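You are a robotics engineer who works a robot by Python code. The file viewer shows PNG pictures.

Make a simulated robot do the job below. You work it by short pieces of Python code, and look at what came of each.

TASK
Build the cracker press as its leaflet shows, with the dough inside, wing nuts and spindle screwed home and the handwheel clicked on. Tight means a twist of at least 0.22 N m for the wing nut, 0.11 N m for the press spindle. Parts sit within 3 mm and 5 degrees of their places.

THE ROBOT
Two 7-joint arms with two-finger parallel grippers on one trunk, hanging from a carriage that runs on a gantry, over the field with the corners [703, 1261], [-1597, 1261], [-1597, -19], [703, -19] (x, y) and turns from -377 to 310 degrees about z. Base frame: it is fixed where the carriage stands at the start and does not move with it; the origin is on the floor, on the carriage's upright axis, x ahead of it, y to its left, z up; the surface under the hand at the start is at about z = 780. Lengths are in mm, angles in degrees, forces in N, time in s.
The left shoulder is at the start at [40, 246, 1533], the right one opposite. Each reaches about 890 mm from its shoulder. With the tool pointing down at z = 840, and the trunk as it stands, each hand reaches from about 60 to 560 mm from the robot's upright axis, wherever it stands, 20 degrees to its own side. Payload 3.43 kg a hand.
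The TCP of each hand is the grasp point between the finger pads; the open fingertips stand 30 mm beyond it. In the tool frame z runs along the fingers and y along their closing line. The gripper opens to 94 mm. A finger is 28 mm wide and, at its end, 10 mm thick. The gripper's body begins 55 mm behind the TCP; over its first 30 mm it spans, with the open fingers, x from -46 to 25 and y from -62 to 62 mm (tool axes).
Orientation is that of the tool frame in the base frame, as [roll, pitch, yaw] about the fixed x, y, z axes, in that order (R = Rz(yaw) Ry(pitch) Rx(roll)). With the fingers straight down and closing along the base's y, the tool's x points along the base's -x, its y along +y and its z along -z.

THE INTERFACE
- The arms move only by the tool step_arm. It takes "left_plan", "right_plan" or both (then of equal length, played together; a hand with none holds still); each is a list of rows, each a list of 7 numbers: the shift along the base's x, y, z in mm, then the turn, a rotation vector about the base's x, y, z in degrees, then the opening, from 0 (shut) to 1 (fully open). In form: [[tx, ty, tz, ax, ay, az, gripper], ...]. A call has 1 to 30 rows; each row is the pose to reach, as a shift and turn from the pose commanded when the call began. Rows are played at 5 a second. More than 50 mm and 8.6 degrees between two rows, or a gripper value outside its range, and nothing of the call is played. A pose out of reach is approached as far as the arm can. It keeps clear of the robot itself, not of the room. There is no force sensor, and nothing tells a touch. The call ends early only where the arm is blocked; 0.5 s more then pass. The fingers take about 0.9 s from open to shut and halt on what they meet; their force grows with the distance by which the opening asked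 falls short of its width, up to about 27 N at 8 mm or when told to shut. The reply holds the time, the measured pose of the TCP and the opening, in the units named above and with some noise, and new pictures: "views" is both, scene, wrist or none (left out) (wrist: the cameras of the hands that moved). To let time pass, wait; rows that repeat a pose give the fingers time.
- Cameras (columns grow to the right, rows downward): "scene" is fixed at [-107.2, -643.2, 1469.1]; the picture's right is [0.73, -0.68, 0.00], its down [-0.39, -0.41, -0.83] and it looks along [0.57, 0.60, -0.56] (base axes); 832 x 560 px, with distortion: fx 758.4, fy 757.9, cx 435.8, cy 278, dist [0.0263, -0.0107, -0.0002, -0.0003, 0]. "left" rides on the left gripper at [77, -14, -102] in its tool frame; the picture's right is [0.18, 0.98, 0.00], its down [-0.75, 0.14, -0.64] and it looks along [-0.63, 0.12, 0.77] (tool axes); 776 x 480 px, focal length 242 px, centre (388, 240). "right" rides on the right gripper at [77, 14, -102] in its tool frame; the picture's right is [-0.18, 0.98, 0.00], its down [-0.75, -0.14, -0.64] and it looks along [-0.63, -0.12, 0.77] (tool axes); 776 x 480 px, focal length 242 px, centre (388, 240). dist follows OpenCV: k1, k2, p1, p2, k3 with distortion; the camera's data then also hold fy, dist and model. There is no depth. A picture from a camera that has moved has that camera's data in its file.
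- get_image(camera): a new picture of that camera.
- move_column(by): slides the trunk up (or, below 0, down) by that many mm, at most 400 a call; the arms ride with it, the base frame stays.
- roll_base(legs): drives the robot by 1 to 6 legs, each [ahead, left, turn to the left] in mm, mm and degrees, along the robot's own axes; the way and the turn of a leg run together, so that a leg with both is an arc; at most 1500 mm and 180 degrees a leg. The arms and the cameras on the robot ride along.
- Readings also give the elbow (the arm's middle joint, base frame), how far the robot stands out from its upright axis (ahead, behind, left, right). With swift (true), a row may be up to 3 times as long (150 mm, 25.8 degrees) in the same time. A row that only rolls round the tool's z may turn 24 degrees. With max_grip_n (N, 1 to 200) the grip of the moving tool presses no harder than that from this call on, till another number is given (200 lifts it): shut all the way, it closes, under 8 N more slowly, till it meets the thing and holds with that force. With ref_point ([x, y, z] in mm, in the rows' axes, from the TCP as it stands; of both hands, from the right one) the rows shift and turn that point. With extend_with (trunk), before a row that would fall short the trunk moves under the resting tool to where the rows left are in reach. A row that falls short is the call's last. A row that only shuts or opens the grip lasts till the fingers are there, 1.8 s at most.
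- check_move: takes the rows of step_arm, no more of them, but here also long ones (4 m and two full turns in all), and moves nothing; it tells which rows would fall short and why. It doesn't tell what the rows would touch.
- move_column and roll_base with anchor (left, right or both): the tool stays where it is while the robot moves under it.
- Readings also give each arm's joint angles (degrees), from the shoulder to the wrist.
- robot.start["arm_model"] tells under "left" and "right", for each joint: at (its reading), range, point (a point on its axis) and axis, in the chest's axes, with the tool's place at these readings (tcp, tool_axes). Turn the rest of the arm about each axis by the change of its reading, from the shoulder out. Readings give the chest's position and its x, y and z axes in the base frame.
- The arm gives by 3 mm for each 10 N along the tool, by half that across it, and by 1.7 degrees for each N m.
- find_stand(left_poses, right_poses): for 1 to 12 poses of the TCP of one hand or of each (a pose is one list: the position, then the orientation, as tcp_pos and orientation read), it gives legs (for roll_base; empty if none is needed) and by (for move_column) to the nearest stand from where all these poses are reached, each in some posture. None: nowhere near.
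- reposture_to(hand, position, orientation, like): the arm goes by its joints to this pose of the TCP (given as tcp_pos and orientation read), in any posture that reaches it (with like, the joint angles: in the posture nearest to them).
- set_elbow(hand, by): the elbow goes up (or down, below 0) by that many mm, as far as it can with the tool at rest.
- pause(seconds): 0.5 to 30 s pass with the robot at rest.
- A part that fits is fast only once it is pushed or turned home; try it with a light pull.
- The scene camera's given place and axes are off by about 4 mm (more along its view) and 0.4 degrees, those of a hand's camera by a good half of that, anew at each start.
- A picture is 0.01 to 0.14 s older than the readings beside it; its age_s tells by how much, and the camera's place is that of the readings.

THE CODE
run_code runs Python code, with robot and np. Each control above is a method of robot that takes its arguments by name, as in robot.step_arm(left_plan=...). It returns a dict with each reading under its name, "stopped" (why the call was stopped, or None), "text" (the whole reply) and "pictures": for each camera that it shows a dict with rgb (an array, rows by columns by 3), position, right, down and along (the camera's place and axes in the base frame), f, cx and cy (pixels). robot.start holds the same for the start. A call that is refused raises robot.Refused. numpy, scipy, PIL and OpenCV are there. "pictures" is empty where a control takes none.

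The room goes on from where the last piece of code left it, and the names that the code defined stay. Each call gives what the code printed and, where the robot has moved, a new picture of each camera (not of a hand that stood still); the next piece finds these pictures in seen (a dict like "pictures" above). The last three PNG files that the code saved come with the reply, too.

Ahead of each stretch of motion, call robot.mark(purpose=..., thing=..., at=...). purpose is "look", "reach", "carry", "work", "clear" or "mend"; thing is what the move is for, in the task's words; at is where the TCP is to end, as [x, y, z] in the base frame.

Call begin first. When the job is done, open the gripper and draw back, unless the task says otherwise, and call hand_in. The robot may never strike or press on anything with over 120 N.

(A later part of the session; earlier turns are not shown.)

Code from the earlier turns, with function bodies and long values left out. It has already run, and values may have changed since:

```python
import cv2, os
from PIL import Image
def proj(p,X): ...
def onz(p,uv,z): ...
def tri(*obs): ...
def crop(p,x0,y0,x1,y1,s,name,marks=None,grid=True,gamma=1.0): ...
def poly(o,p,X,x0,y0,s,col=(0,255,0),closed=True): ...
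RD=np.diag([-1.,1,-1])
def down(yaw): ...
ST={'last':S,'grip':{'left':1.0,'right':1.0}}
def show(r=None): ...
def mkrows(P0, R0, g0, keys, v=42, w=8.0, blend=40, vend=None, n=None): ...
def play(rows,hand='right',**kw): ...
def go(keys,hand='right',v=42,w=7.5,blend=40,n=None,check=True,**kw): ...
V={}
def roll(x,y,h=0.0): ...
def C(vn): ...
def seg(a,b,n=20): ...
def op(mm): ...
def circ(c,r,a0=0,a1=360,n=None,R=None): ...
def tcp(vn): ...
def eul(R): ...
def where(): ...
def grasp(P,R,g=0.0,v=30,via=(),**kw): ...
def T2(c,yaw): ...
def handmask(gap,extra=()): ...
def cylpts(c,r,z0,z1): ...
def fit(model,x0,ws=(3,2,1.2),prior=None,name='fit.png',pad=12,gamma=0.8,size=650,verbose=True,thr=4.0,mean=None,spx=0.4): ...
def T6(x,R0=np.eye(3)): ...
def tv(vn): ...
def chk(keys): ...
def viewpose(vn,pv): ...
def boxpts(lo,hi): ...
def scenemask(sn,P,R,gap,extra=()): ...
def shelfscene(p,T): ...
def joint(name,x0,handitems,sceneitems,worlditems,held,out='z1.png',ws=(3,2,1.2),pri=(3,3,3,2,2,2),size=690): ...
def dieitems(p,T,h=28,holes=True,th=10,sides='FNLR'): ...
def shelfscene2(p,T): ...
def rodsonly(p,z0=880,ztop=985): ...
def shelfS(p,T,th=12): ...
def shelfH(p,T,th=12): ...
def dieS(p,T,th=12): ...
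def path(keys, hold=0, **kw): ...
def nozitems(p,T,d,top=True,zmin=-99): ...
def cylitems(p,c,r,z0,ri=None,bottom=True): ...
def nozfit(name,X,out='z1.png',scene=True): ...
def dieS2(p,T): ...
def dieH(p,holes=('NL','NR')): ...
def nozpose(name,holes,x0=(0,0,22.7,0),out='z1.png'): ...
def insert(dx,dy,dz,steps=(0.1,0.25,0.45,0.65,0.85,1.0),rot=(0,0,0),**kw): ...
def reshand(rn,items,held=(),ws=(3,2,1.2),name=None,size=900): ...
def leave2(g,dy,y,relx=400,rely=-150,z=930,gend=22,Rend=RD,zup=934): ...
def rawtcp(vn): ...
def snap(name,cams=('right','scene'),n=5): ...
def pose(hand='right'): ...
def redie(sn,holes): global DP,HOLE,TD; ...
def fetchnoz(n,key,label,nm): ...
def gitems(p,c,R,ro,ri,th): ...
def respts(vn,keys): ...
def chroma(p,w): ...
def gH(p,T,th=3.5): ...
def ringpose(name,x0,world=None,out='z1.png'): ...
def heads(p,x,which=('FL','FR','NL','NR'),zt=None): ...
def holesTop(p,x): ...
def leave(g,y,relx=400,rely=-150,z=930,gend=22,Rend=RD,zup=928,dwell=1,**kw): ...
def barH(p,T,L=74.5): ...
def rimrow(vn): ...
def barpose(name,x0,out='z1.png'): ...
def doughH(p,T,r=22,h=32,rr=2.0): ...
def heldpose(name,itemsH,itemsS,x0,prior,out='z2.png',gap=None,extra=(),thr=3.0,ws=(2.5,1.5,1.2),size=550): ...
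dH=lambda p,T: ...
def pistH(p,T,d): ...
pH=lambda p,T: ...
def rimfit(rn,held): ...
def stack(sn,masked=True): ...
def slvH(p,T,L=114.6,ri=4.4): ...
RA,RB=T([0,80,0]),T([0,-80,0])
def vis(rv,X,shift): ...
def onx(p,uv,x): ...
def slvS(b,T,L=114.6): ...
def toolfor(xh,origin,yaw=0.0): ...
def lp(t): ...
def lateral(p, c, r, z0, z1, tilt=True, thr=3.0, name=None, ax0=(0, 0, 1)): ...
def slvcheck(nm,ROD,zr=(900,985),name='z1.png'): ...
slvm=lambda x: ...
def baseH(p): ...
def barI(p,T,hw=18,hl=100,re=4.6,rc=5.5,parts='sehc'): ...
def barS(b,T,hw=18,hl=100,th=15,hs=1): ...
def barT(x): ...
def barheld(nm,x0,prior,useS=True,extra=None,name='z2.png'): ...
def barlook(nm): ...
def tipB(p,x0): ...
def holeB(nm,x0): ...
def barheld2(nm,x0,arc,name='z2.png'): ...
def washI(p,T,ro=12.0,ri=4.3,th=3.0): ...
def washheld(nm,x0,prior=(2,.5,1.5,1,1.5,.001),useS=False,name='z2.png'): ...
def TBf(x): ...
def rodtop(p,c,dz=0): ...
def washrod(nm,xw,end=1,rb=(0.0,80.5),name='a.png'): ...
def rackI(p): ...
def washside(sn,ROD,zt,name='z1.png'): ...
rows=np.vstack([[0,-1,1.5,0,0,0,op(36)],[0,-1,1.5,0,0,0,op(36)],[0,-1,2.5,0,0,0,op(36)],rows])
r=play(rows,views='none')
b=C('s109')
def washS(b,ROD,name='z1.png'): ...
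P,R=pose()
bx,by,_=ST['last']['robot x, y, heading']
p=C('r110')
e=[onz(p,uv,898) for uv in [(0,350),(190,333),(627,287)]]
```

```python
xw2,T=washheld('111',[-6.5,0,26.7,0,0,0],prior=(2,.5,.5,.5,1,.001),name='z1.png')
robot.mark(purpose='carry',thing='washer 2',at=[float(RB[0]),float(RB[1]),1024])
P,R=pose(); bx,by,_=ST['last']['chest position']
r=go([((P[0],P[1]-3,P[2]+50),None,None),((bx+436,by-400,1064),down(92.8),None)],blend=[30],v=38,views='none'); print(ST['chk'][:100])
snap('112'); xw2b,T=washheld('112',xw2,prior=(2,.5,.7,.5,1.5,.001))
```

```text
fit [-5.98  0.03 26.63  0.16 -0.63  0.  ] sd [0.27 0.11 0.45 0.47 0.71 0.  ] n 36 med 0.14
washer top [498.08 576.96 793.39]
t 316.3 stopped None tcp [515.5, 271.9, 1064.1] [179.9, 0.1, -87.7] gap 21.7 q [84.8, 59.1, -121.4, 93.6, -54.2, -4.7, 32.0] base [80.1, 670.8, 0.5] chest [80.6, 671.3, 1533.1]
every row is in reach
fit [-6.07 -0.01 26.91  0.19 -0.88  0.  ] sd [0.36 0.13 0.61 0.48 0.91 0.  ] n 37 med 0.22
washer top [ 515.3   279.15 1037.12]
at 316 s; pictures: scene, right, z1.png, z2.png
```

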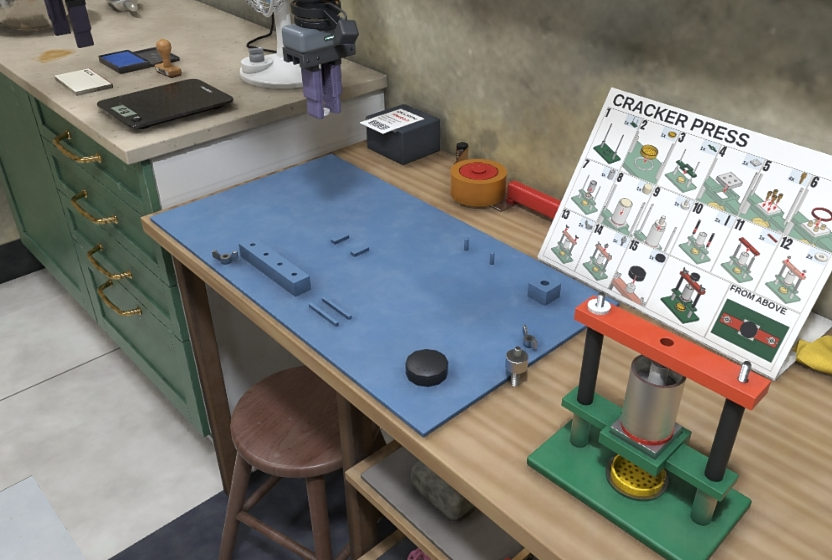

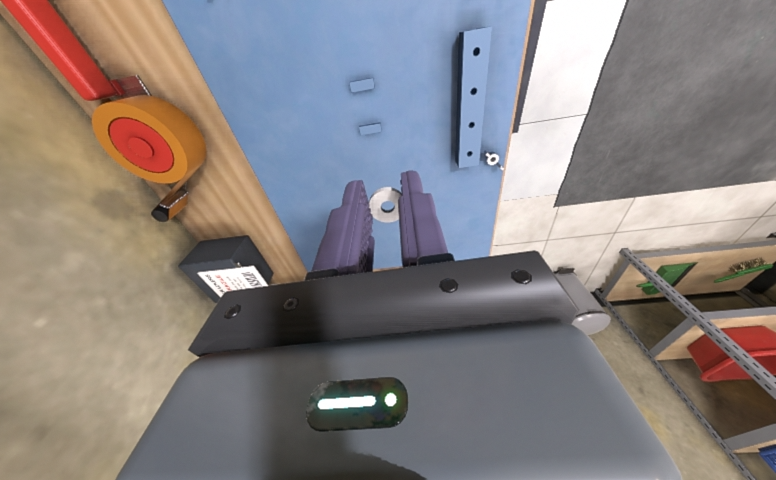

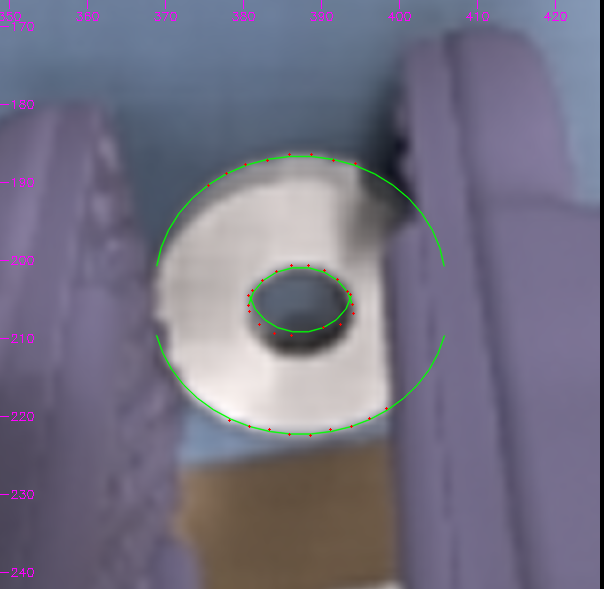

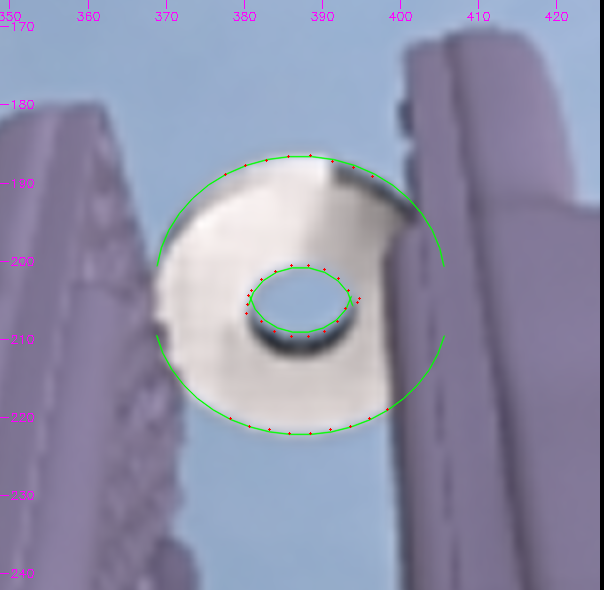

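```python
xw2=np.array([-6.15,0.0,27.05,0,0,0])
roll(25,0); snap('113'); P,R=where()
xx,T=washheld('113',xw2,prior=(2,.5,.01,.01,.01,.001),name=None)
Pt,Rt=toolfor(xw2,[RB[0],RB[1],1019.5],92.8)
r=go([((Pt[0],Pt[1],1059),Rt,None),(Pt,Rt,None)],v=16,blend=[9],views='none')
snap('114'); where()
def washrod(nm,xw,rb,name='a.png'):
    P,R=tcp('r'+nm); gap=V['r'+nm]['read']['right_finger_gap']; p=C('r'+nm); p['mask']=handmask(gap,[T6(xw,RD)(cylpts([0,0],12.5,-4.5,0.5))])
    xb_=fit(lambda x:barI(p,TBf(x),17,100,4.65,6.5,'sec'),[470.6,-364.7,991.9,2.8],prior=[2,2,.5,.15],ws=(3,2,1.2),name='z1.png',size=600)
    Rd=TBf(xb_)([rb[0],rb[1],0]); Rd[2]+=20.4; Th=T6(xw,RD); Wb=P+Th([0,0,-4])@R.T
    ROD=RA if rb[1]>0 else RB
    print('washer bottom - rod tip (by bar)',Wb-Rd,' (by map)',Wb-[ROD[0],ROD[1],1012.3])
    u0,v0=np.round(proj(p,Wb)[0]-[20,22])
    o=crop(p,u0,v0,u0+40,v0+46,16,None,gamma=0.6); o2=o.copy()
    for X,col in ((P+Th(circ([0,0,0],4.3))@R.T,(0,255,0)),(P+Th(circ([0,0,-4],4.3))@R.T,(0,255,255)),(circ(Rd-[0,0,1],4),(255,255,0)),(circ(Rd,3),(255,0,255))): poly(o2,p,X,u0,v0,16,col,False)
    Image.fromarray(np.hstack([o,o2])).save(name); return Wb-Rd
d=washrod('114',xw2,(0,-80.2))
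```

```text
t 320.2 stopped None tcp [462.0, -398.7, 1064.3] [179.9, 0.1, -87.7] gap 21.7 q [84.8, 59.1, -121.4, 93.6, -54.3, -4.7, 32.0] base [25.4, 0.6, 0.3] chest [25.8, 0.9, 1531.8]
TCP [ 461.67 -397.37 1063.84] rot [ 0.05 -0.03 92.28]
fit [-6.22  0.11 27.05  0.   -0.   -0.  ] sd [0.07 0.11 0.01 0.01 0.01 0.  ] n 38 med 0.17
washer top [ 461.3  -391.14 1036.8 ]
t 322.2 stopped None tcp [474.5, -452.1, 1048.1] [180.0, 0.2, -87.2] gap 21.7 q [82.3, 59.5, -121.7, 83.6, -51.4, 0.2, 23.1] base [25.4, 0.2, 0.3] chest [25.8, 0.7, 1531.8]
TCP [ 474.26 -451.19 1046.77] rot [ 0.15  0.01 92.77]
fit [ 470.28 -365.19  992.12    2.79] sd [0.12 0.19 0.38 0.12] n 31 med 0.10
washer bottom - rod tip (by bar) [-0.28  0.3   3.21]  (by map) [-0.54 -0.51  3.43]
at 322 s; pictures: scene, right, left, z1.png, a.png
```

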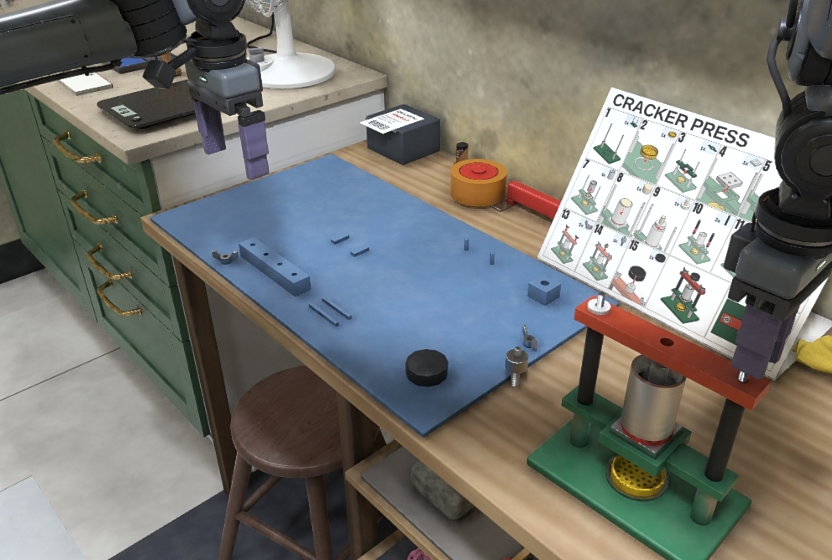

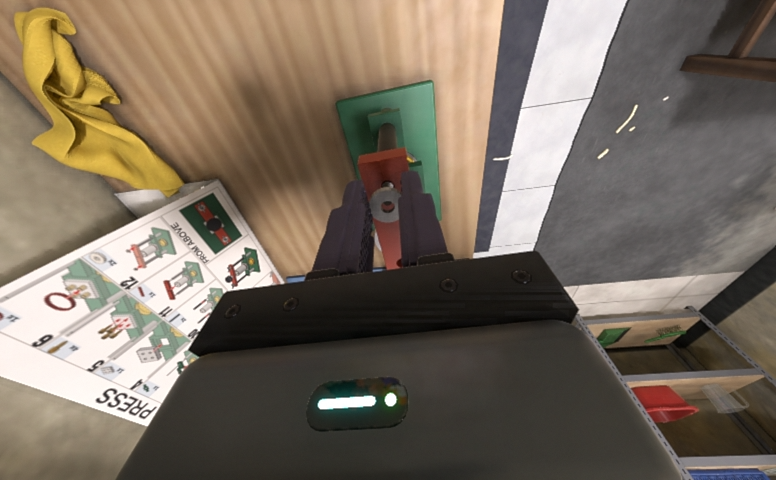

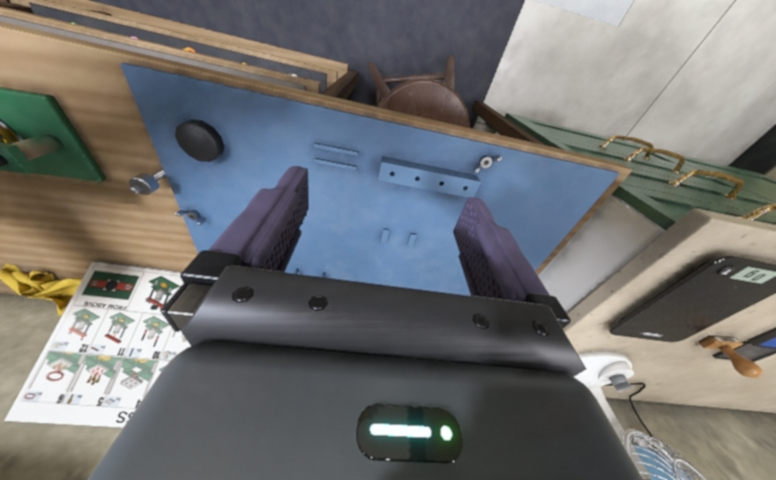

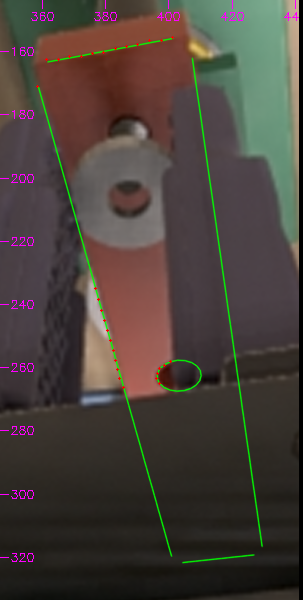

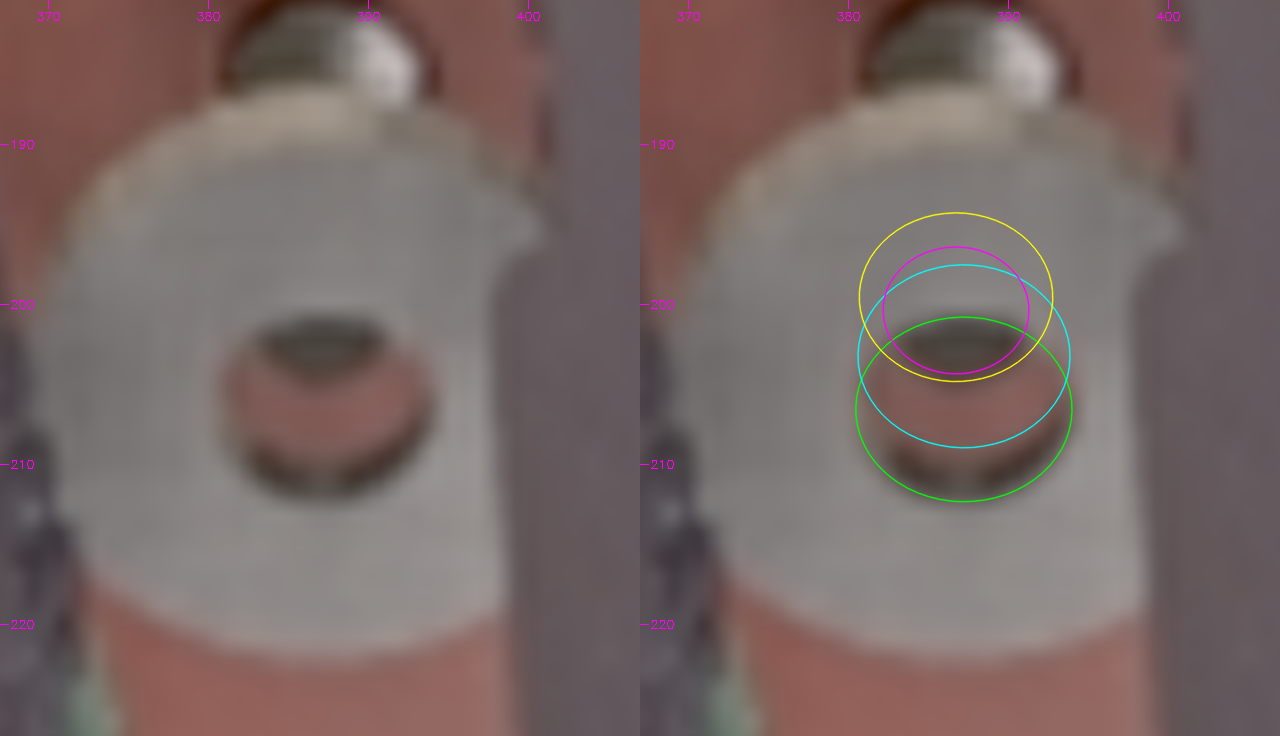

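```python
insert(0.25,-0.1,-23.7,steps=(0.09,0.22,0.45,0.72,0.9,1.0))
snap('115'); where(); d=washrod('115',xw2,(0,-80.2))
```

```text
t 323.7 stopped None tcp [474.3, -452.7, 1022.9] [179.9, 0.3, -87.2] gap 21.7 q [79.1, 57.4, -121.6, 80.4, -48.8, 0.6, 22.7] base [25.4, 0.2, 0.3] chest [25.8, 0.6, 1531.9]
TCP [ 474.35 -450.81 1023.76] rot [ 0.25 -0.1  92.86]
TCP [ 474.35 -450.81 1023.76] rot [ 0.25 -0.1  92.86]
fit [ 469.84 -365.17  991.88    2.8 ] sd [0.21 0.25 0.5  0.15] n 12 med 0.09
washer bottom - rod tip (by bar) [  0.23   0.73 -19.54]  (by map) [ -0.45  -0.06 -19.57]
at 324 s; pictures: scene, right, z1.png, a.png
```

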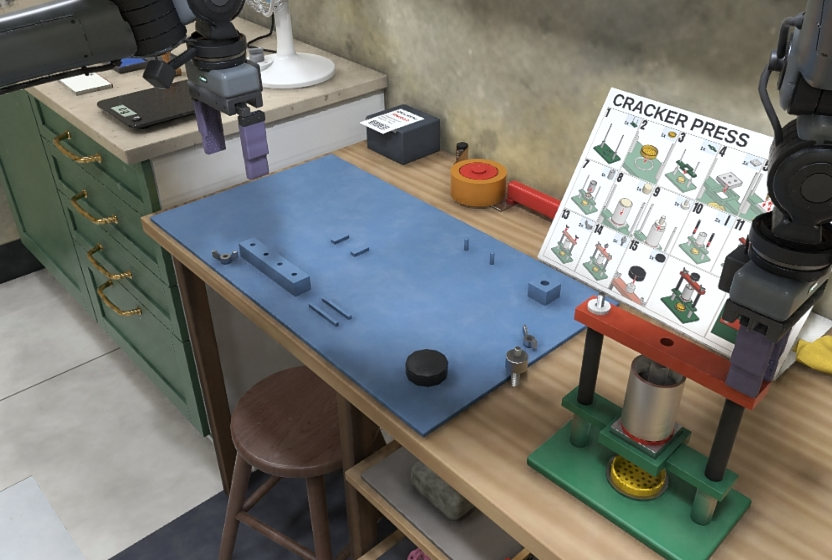

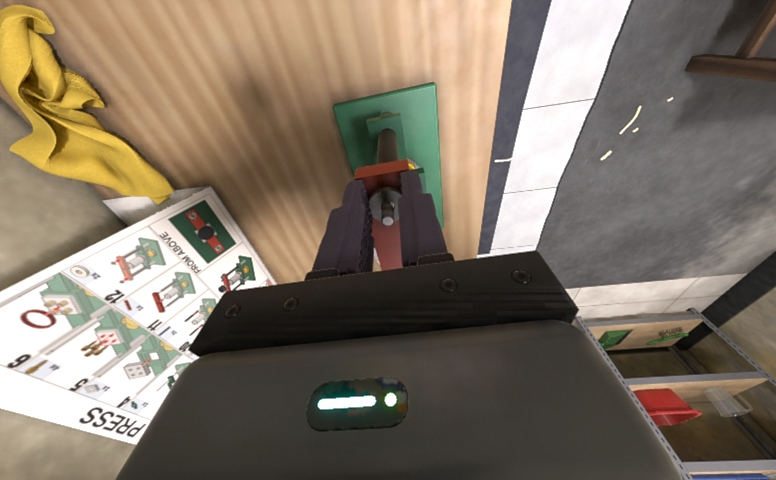

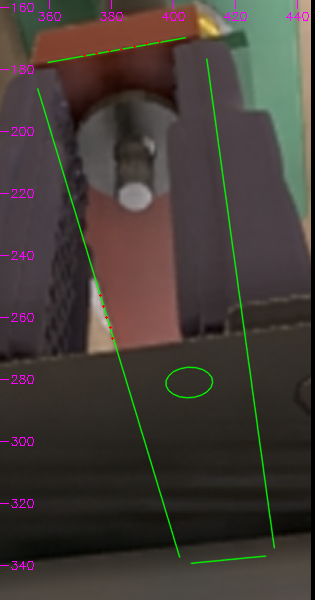

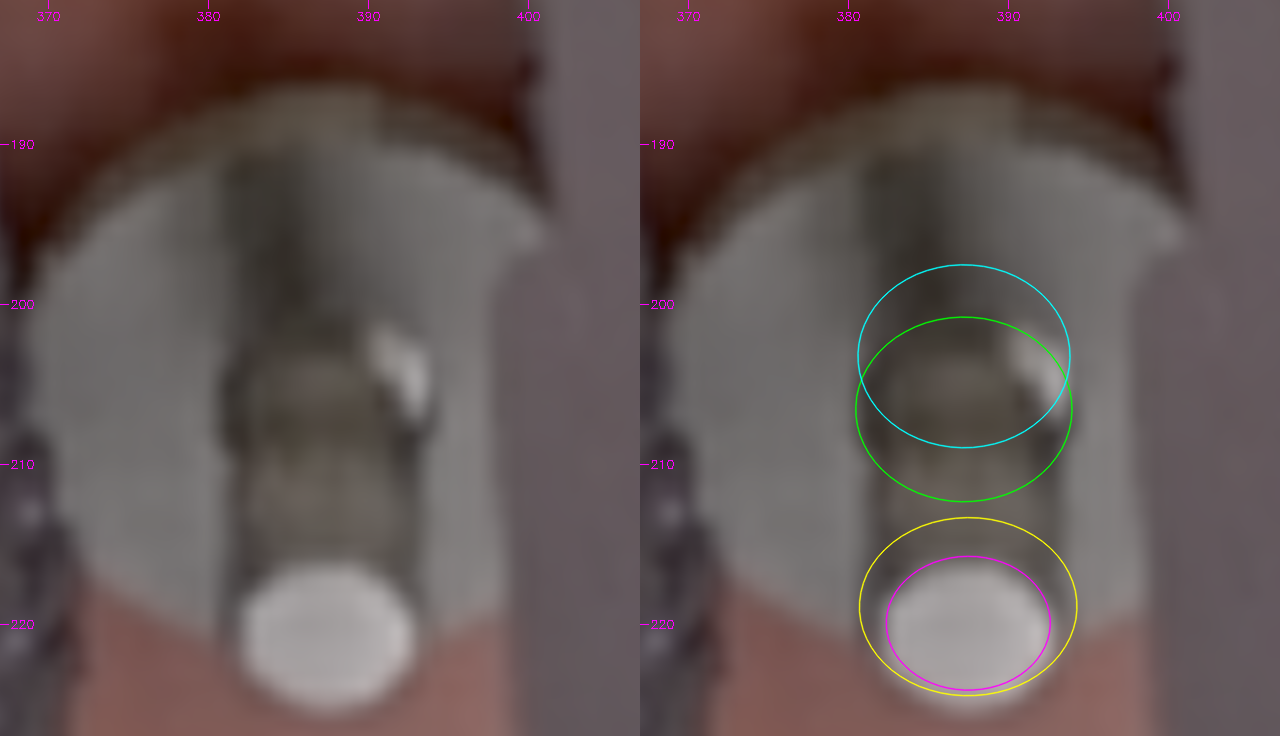

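```python
def tiles(X,vns,h_mm,size=380,gamma=0.7,items=None,name='a.png',cols=4):
    ims=[]
    for vn in vns:
        p=C(vn); uv=proj(p,X)[0]; dep=(np.array(X)-p['position'])@p['along']; h=h_mm*p['f']/dep*(1.0 if vn[0]=='s' else 1.15)
        s=size/(2*h); o=crop(p,uv[0]-h,uv[1]-h,uv[0]+h,uv[1]+h,s,None,gamma=gamma)
        if items is not None:
            for Y in items(p): poly(o,p,Y,uv[0]-h,uv[1]-h,s,(0,255,0),False)
        o=cv2.resize(o,(size,size)); cv2.putText(o,vn,(30,size-8),0,0.6,(255,255,0),1); ims.append(o)
    while len(ims)%cols: ims.append(ims[0]*0)
    Image.fromarray(np.vstack([np.hstack(ims[i:i+cols]) for i in range(0,len(ims),cols)])).save(name)
tiles([566,-118,800],['r74','r81','r109','r88','r98','r80','r75','s109'],32)
tiles([362,367,800],['r99','r91','r112','s109'],32,name='b.png')
```

```text
at 324 s; pictures: a.png, b.png
```

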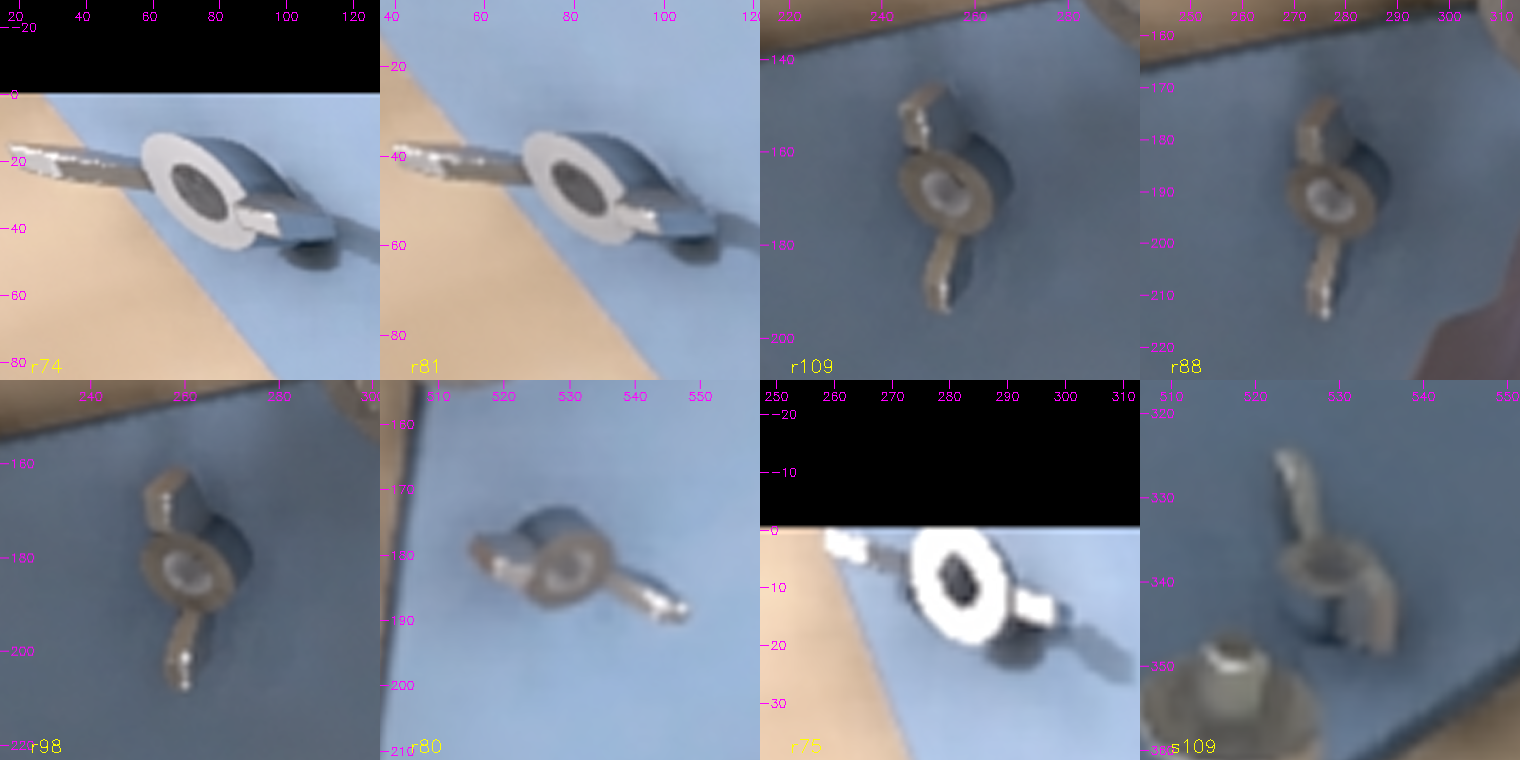

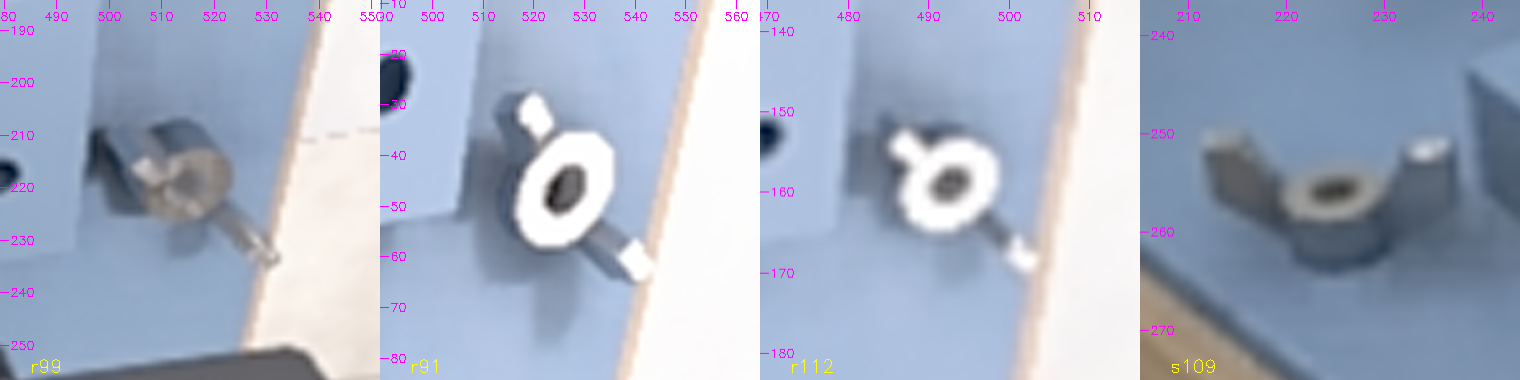

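```python
def Cn(vn):
    p=C(vn); p.pop('mask',None); return p
def hubI(p,T,ro,ri,H,wings=True):
    o=T([0,0,0]); R=np.array([T(e)-o for e in np.eye(3)]).T; loc=R.T@(p['position']-o); A=np.degrees(np.arctan2(loc[1],loc[0]))
    out=[(p,T(circ([0,0,0],ro,a,a+110,14))) for a in (35,215)]+[(p,T(circ([0,0,0],ri,n=18)))]
    return out
cams=[Cn(v) for v in ('r74','r81','r109','r98','r80')]
c,e=tri((cams[0],(74,29.5)),(cams[1],(81,47)),(cams[2],(253.5,168.5))); print(c,e)
w1,e=tri((cams[0],(20,17.5)),(cams[1],(42,39.5)),(cams[2],(248,153))); print(w1,e)
w2,e=tri((cams[0],(93,37)),(cams[1],(96,53)),(cams[2],(253,190))); print(w2,e)
a2=np.degrees(np.arctan2(w2[1]-w1[1],w2[0]-w1[0])); print('wing dir',a2)
N2=fit(lambda x:sum([hubI(p,T2(x[:3],a2),x[3],x[4],10) for p in cams],[]),[*c,9.5,4],prior=[2,2,2,1,1],ws=(2.5,1.5,1.2),name='z1.png',size=300)
cams=[Cn(v) for v in ('r99','r91','r112','s109')]
c,e=tri((cams[0],(514,219.5)),(cams[1],(526,46.5)),(cams[2],(492.5,159)),(cams[3],(225,255.8))); print(c,e)
w1,e=tri((cams[0],(507,216)),(cams[1],(519.5,31)),(cams[2],(487,154)),(cams[3],(234.5,251.7))); print(w1,e)
w2,e=tri((cams[0],(530,233)),(cams[1],(540,61)),(cams[2],(501.5,168)),(cams[3],(214,251))); print(w2,e)
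a1=np.degrees(np.arctan2(w2[1]-w1[1],w2[0]-w1[0])); print('wing dir',a1)
N1=fit(lambda x:sum([hubI(p,T2(x[:3],a1),x[3],x[4],10) for p in cams],[]),[*c,9.5,4],prior=[2,2,2,1,1],ws=(2.5,1.5,1.2),name='z2.png',size=300)
```

```text
[ 566.63 -117.35  799.32] [array([-0.1,  0.1]), array([0.1, 1.2]), array([1.2, 0.2])]
[ 557.96 -133.93  809.45] [array([ 0.1, -0.1]), array([-0. ,  0.6]), array([0.5, 0.1])]
[ 573.37 -101.13  807.26] [array([ 0.4, -0.2]), array([-0.3,  1. ]), array([0.8, 0.1])]
wing dir 64.82864814102572
fit [ 566.51 -117.53  799.07    8.51    4.24] sd [0.04 0.07 0.09 0.04 0.05] n 219 med 0.43
[362.73 366.36 799.42] [array([0.5, 0.2]), array([ 0.3, -0.4]), array([-0.4,  0.3]), array([0.1, 0.2])]
[374.69 353.36 808.26] [array([-0. ,  0.1]), array([ 0.7, -0.2]), array([-0. ,  0.3]), array([0.4, 0.3])]
[350.37 378.75 808.74] [array([-0.7, -0.1]), array([ 0.7, -0.8]), array([-0.3,  0.2]), array([-0.3, -0.1])]
wing dir 133.7743490578472
fit [362.58 366.8  799.13   8.76   3.82] sd [0.09 0.08 0.15 0.06 0.07] n 173 med 0.27
at 324 s; pictures: z1.png, z2.png
```

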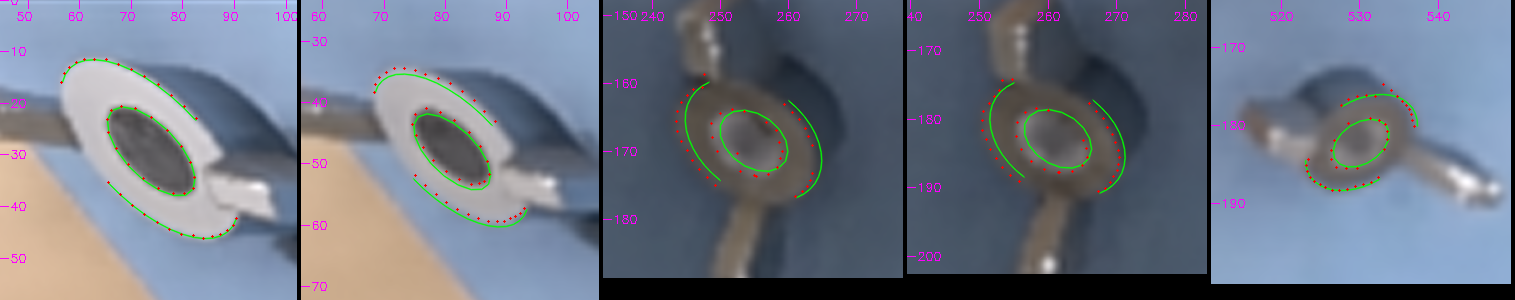

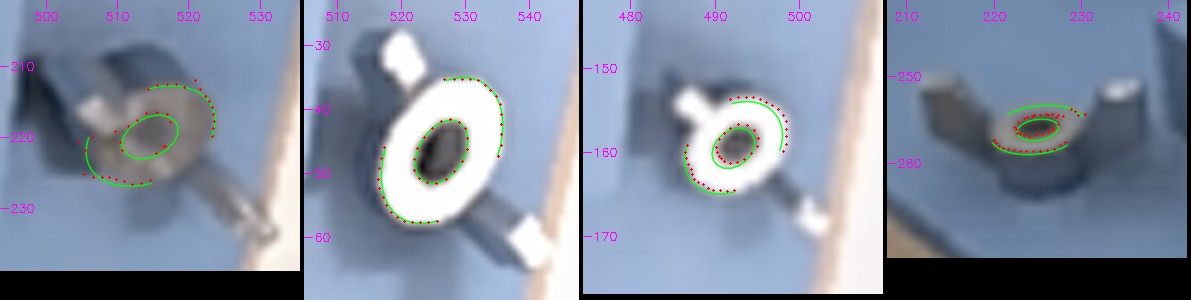

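```python
robot.mark(purpose='clear',thing='washer 2',at=[476,-451,1058])
P,R=pose()
keys=[((P[0],P[1],1060),down(100),None),((505,-300,1056),down(165),None),((548,-185,962),down(215),None),((N2[0],N2[1],878),down(244.8),None)]
rows=mkrows(P,R,op(36),keys,v=42,w=8.1,blend=[14,50,50]); rows=np.vstack([[0,0,0,0,0,0,op(36)],[0,0,0.5,0,0,0,op(36)],rows])
print(len(rows),np.abs(np.diff(rows[:,5])).max(),robot.check_move(right_plan=rows.round(3).tolist())['text'])
print((rows[:,:3]+P).round(0)[:8])
```

```text
22 8.147257477652959 right hand would fall short: row 22 (row 22: joint 3 at its end (1 is at the shoulder); short by 6.0 mm and 2.0 degrees; another posture of the arm reaches the last pose; with extend_with the robot looks for a place from which the rows are in reach)
[[ 474. -451. 1024.]
 [ 474. -451. 1024.]
 [ 474. -451. 1046.]
 [ 477. -438. 1060.]
 [ 481. -419. 1059.]
 [ 485. -400. 1059.]
 [ 488. -381. 1058.]
 [ 492. -362. 1058.]]
at 324 s; pictures: scene
```

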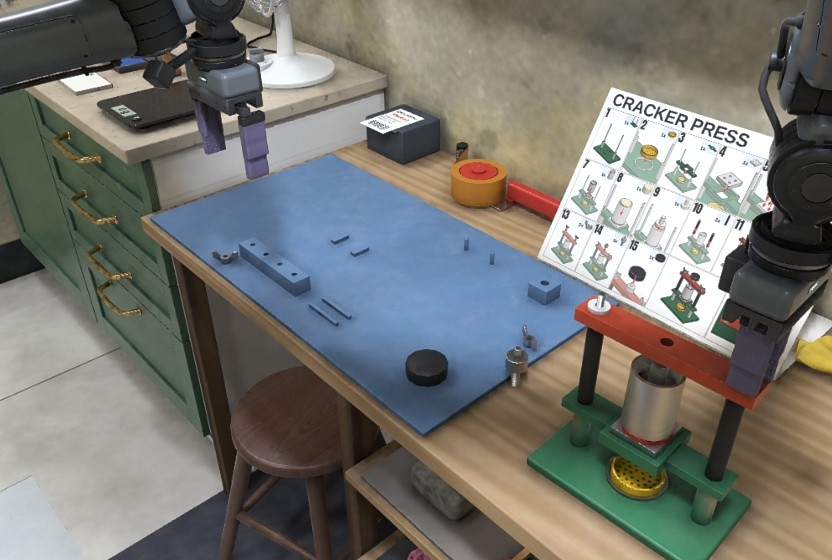

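```python
def chkpath(keys,shift=(0,0,0),w=8.1):
    # keys (P,yaw) absolute, yaw unwrapped; checked as one long plan
    P0,R0=pose(); y0=eul(R0)[2]; y0=y0+360*round((ST.get('yaw',y0)-y0)/360)
    rows=[list(np.r_[np.array(P_,float)-shift-P0,0,0,y-y0,0.3].round(3)) for P_,y in keys]
    return robot.check_move(right_plan=rows)['text']
ST['yaw']=92.8
for sx in (60,80,100):
    print(sx,chkpath([((476+sx,-451,1060),100),((500+sx,-300,1056),165),((N2[0],N2[1],880),244.8),((N2[0],N2[1],820),244.8),((540,-150,960),260),((RA[0],RA[1],1060),300),((RA[0],RA[1],1040),300),((RA[0],RA[1],1035),140),((RA[0],RA[1],1027),-25)],(sx,0,0)))
```

```text
60 every row is in reach
80 every row is in reach
100 every row is in reach
at 324 s; pictures: scene
```

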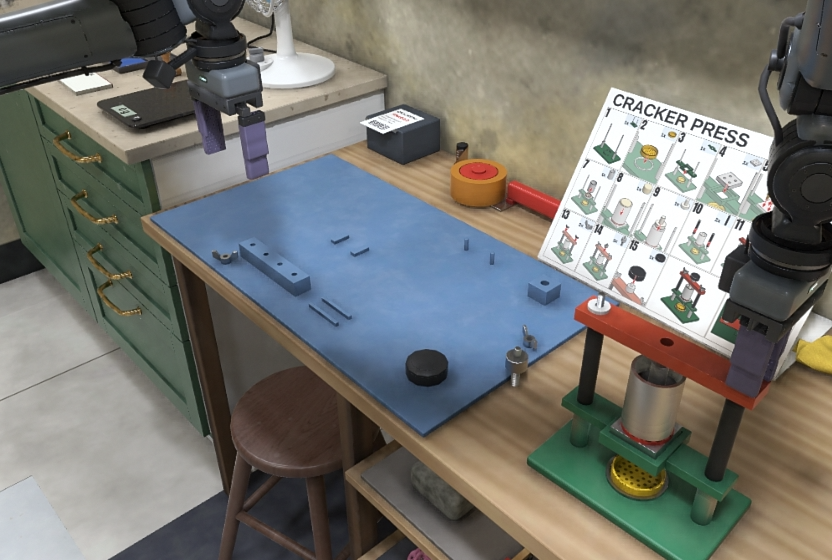

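```python
P,R=pose()
keys=[((P[0],P[1],1060),down(100),None),((470,-300,1058),down(165),None),((478,-190,1010),down(210),None),((N2[0]-80,N2[1],896),down(244.8),None)]
rows=mkrows(P,R,op(36),keys,v=42,w=8.1,blend=[14,50,50]); rows=np.vstack([[0,0,0,0,0,0,op(36)],[0,0,0.5,0,0,0,op(36)],rows])
c=robot.check_move(right_plan=rows.round(3).tolist())['text']; assert 'every row' in c,c
r=play(rows,views='none'); show(r); ST['yaw']=244.8
robot.mark(purpose='reach',thing='wing nut 1',at=[float(N2[0]),float(N2[1]),821])
P,R=pose(); bx,by,_=ST['last']['robot x, y, heading']
roll(bx+N2[0]-P[0],by+N2[1]-P[1]); snap('116'); where()
b=Cn('s116'); washS(b,RB,'z1.png')
p=C('r116'); p['mask']=handmask(36)
def wingI(p,T,t=1.9):
    return [(p,T(seg([s_*10,k*t,2.2],[s_*15,k*t,8.5],8))) for s_ in (-1,1) for k in (-1,1)]
xn=fit(lambda x:hubI(p,T2(x[:3],64.8),x[3],x[4],10),[*N2[:3],8.6,4.1],prior=[2,2,.3,.5,.5],ws=(3,2,1.2),name='z2.png',size=500,pad=25)
```

```text
STOPPED stopped in row 17 (right hand): the arm was blocked; the commanded pose is now the measured one clock: 327.8
left_tcp_pos: [324.0, 201.7, 1066.2]
left_orientation: [-179.6, 0.1, -179.3]
left_finger_gap: 93.9
left_joint angles: [-21.4, 3.2, -9.2, 124.0, -0.3, -102.1, 10.1]
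left_elbow: [-31.2, 261.6, 1211.1]
right_tcp_pos: [469.9, -244.8, 1038.6]
right_orientation: [175.9, 2.5, 13.3]
right_finger_gap: 38.2
right_joint angles: [81.9, 34.7, -122.7, 91.9, -57.5, -9.1, -45.8]
right_elbow: [356.9, -412.1, 1477.9]
right joints allow a turn about the tool's z of: [230.0, -130.0]
trunk travel left (down, up): [-689.0, 92.0]
robot x, y, heading: [25.3, 0.1, 0.2]
stands out: [549.0, 122.0, 316.0, 50
t 327.8 stopped stopped in row 17 (right hand): the arm was blocked; the commanded pose is now the measured one tcp [469.9, -244.8, 1038.6] [175.9, 2.5, 13.3] gap 38.2 q [81.9, 34.7, -122.7, 91.9, -57.5, -9.1, -45.8] base [25.3, 0.1, 0.2] chest [24.7, 0.8, 1536.6]
t 329.5 stopped None tcp [564.6, -119.0, 1039.3] [176.5, 2.0, 13.4] gap 41.5 q [82.0, 35.2, -122.7, 92.2, -56.8, -9.1, -46.2] base [122.3, 129.3, 0.4] chest [120.8, 125.4, 1536.4]
TCP [ 563.94 -118.24 1038.91] rot [  -2.32   -5.59 -166.42]
fit [ 474.31 -444.23  995.64    0.79   -2.  ] sd [0.47 0.22 0.42 1.5  1.22] n 38 med 0.53
fit [ 567.44 -117.22  799.06    8.82    3.59] sd [0.12 0.13 0.3  0.1  0.12] n 46 med 0.06
at 330 s; pictures: scene, right, left, z1.png, z2.png
```

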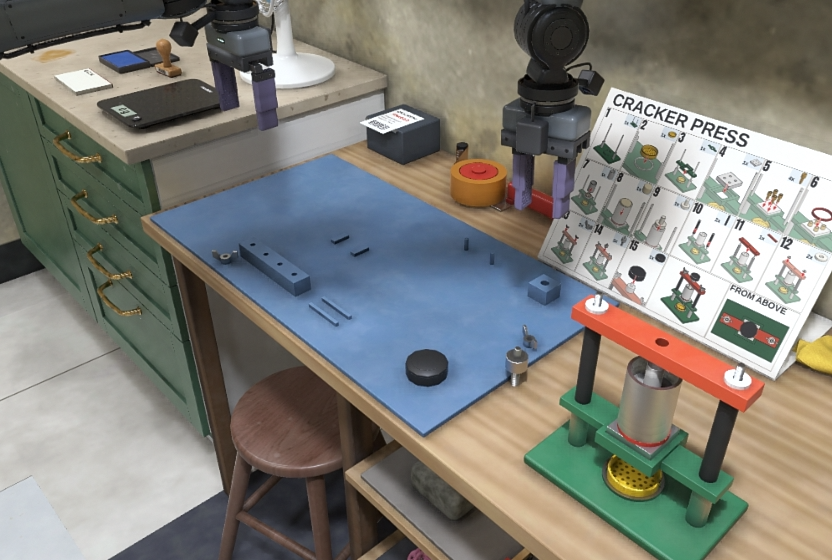

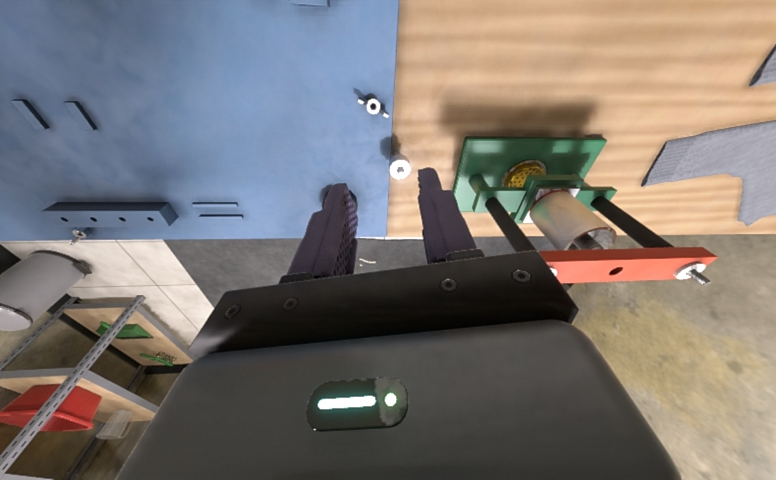

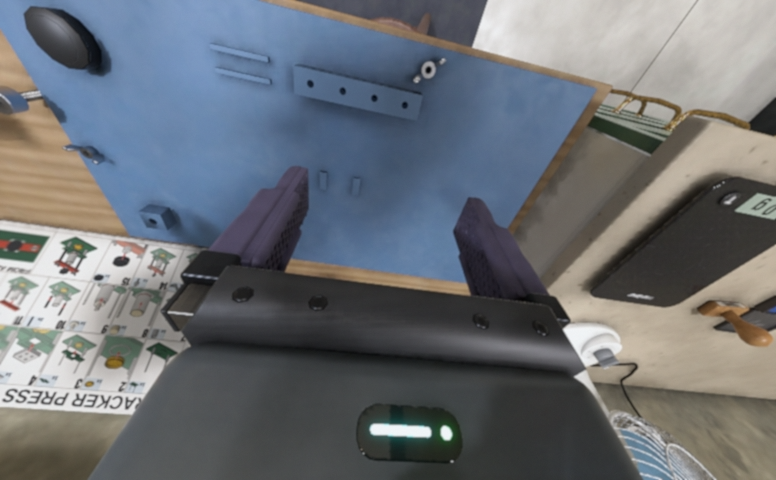

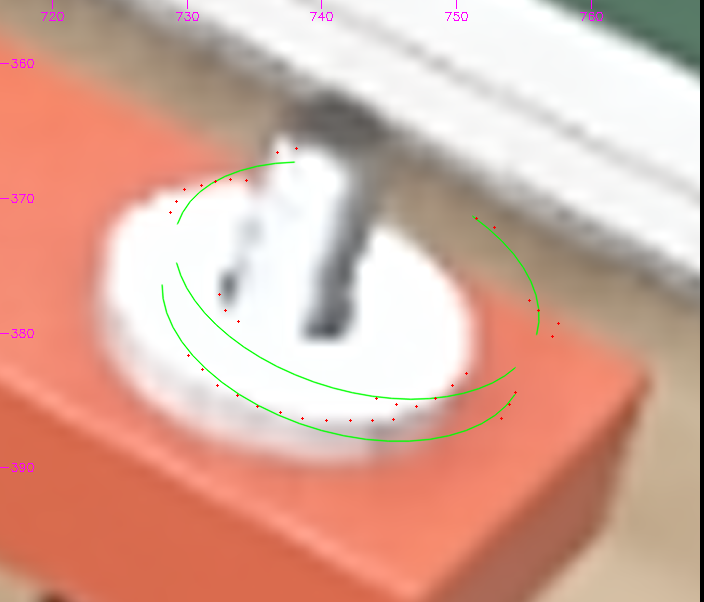

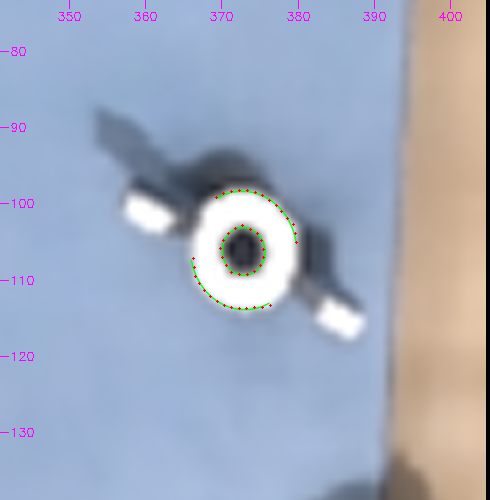

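```python
o1=crop(V['s109'],515,280,785,560,3.2,None,grid=False); o2=crop(V['s116'],515,280,785,560,3.2,None,grid=False); Image.fromarray(np.hstack([o1,o2])).save('a.png')
crop(V['r116'],440,120,730,300,5,'b.png',gamma=.8)
print((rows[:,:3]+np.array([474.35,-450.81,1023.76])).round(0)[11:19], rows[11:19,5]+92.8)
```

```text
[[ 472. -286. 1049.]
 [ 473. -266. 1043.]
 [ 474. -246. 1035.]
 [ 475. -226. 1026.]
 [ 477. -207. 1014.]
 [ 479. -188.  998.]
 [ 480. -170.  978.]
 [ 482. -153.  952.]] [170.6  178.75 186.9  195.04 203.19 211.34 219.49 227.63]
at 330 s; pictures: a.png, b.png
```

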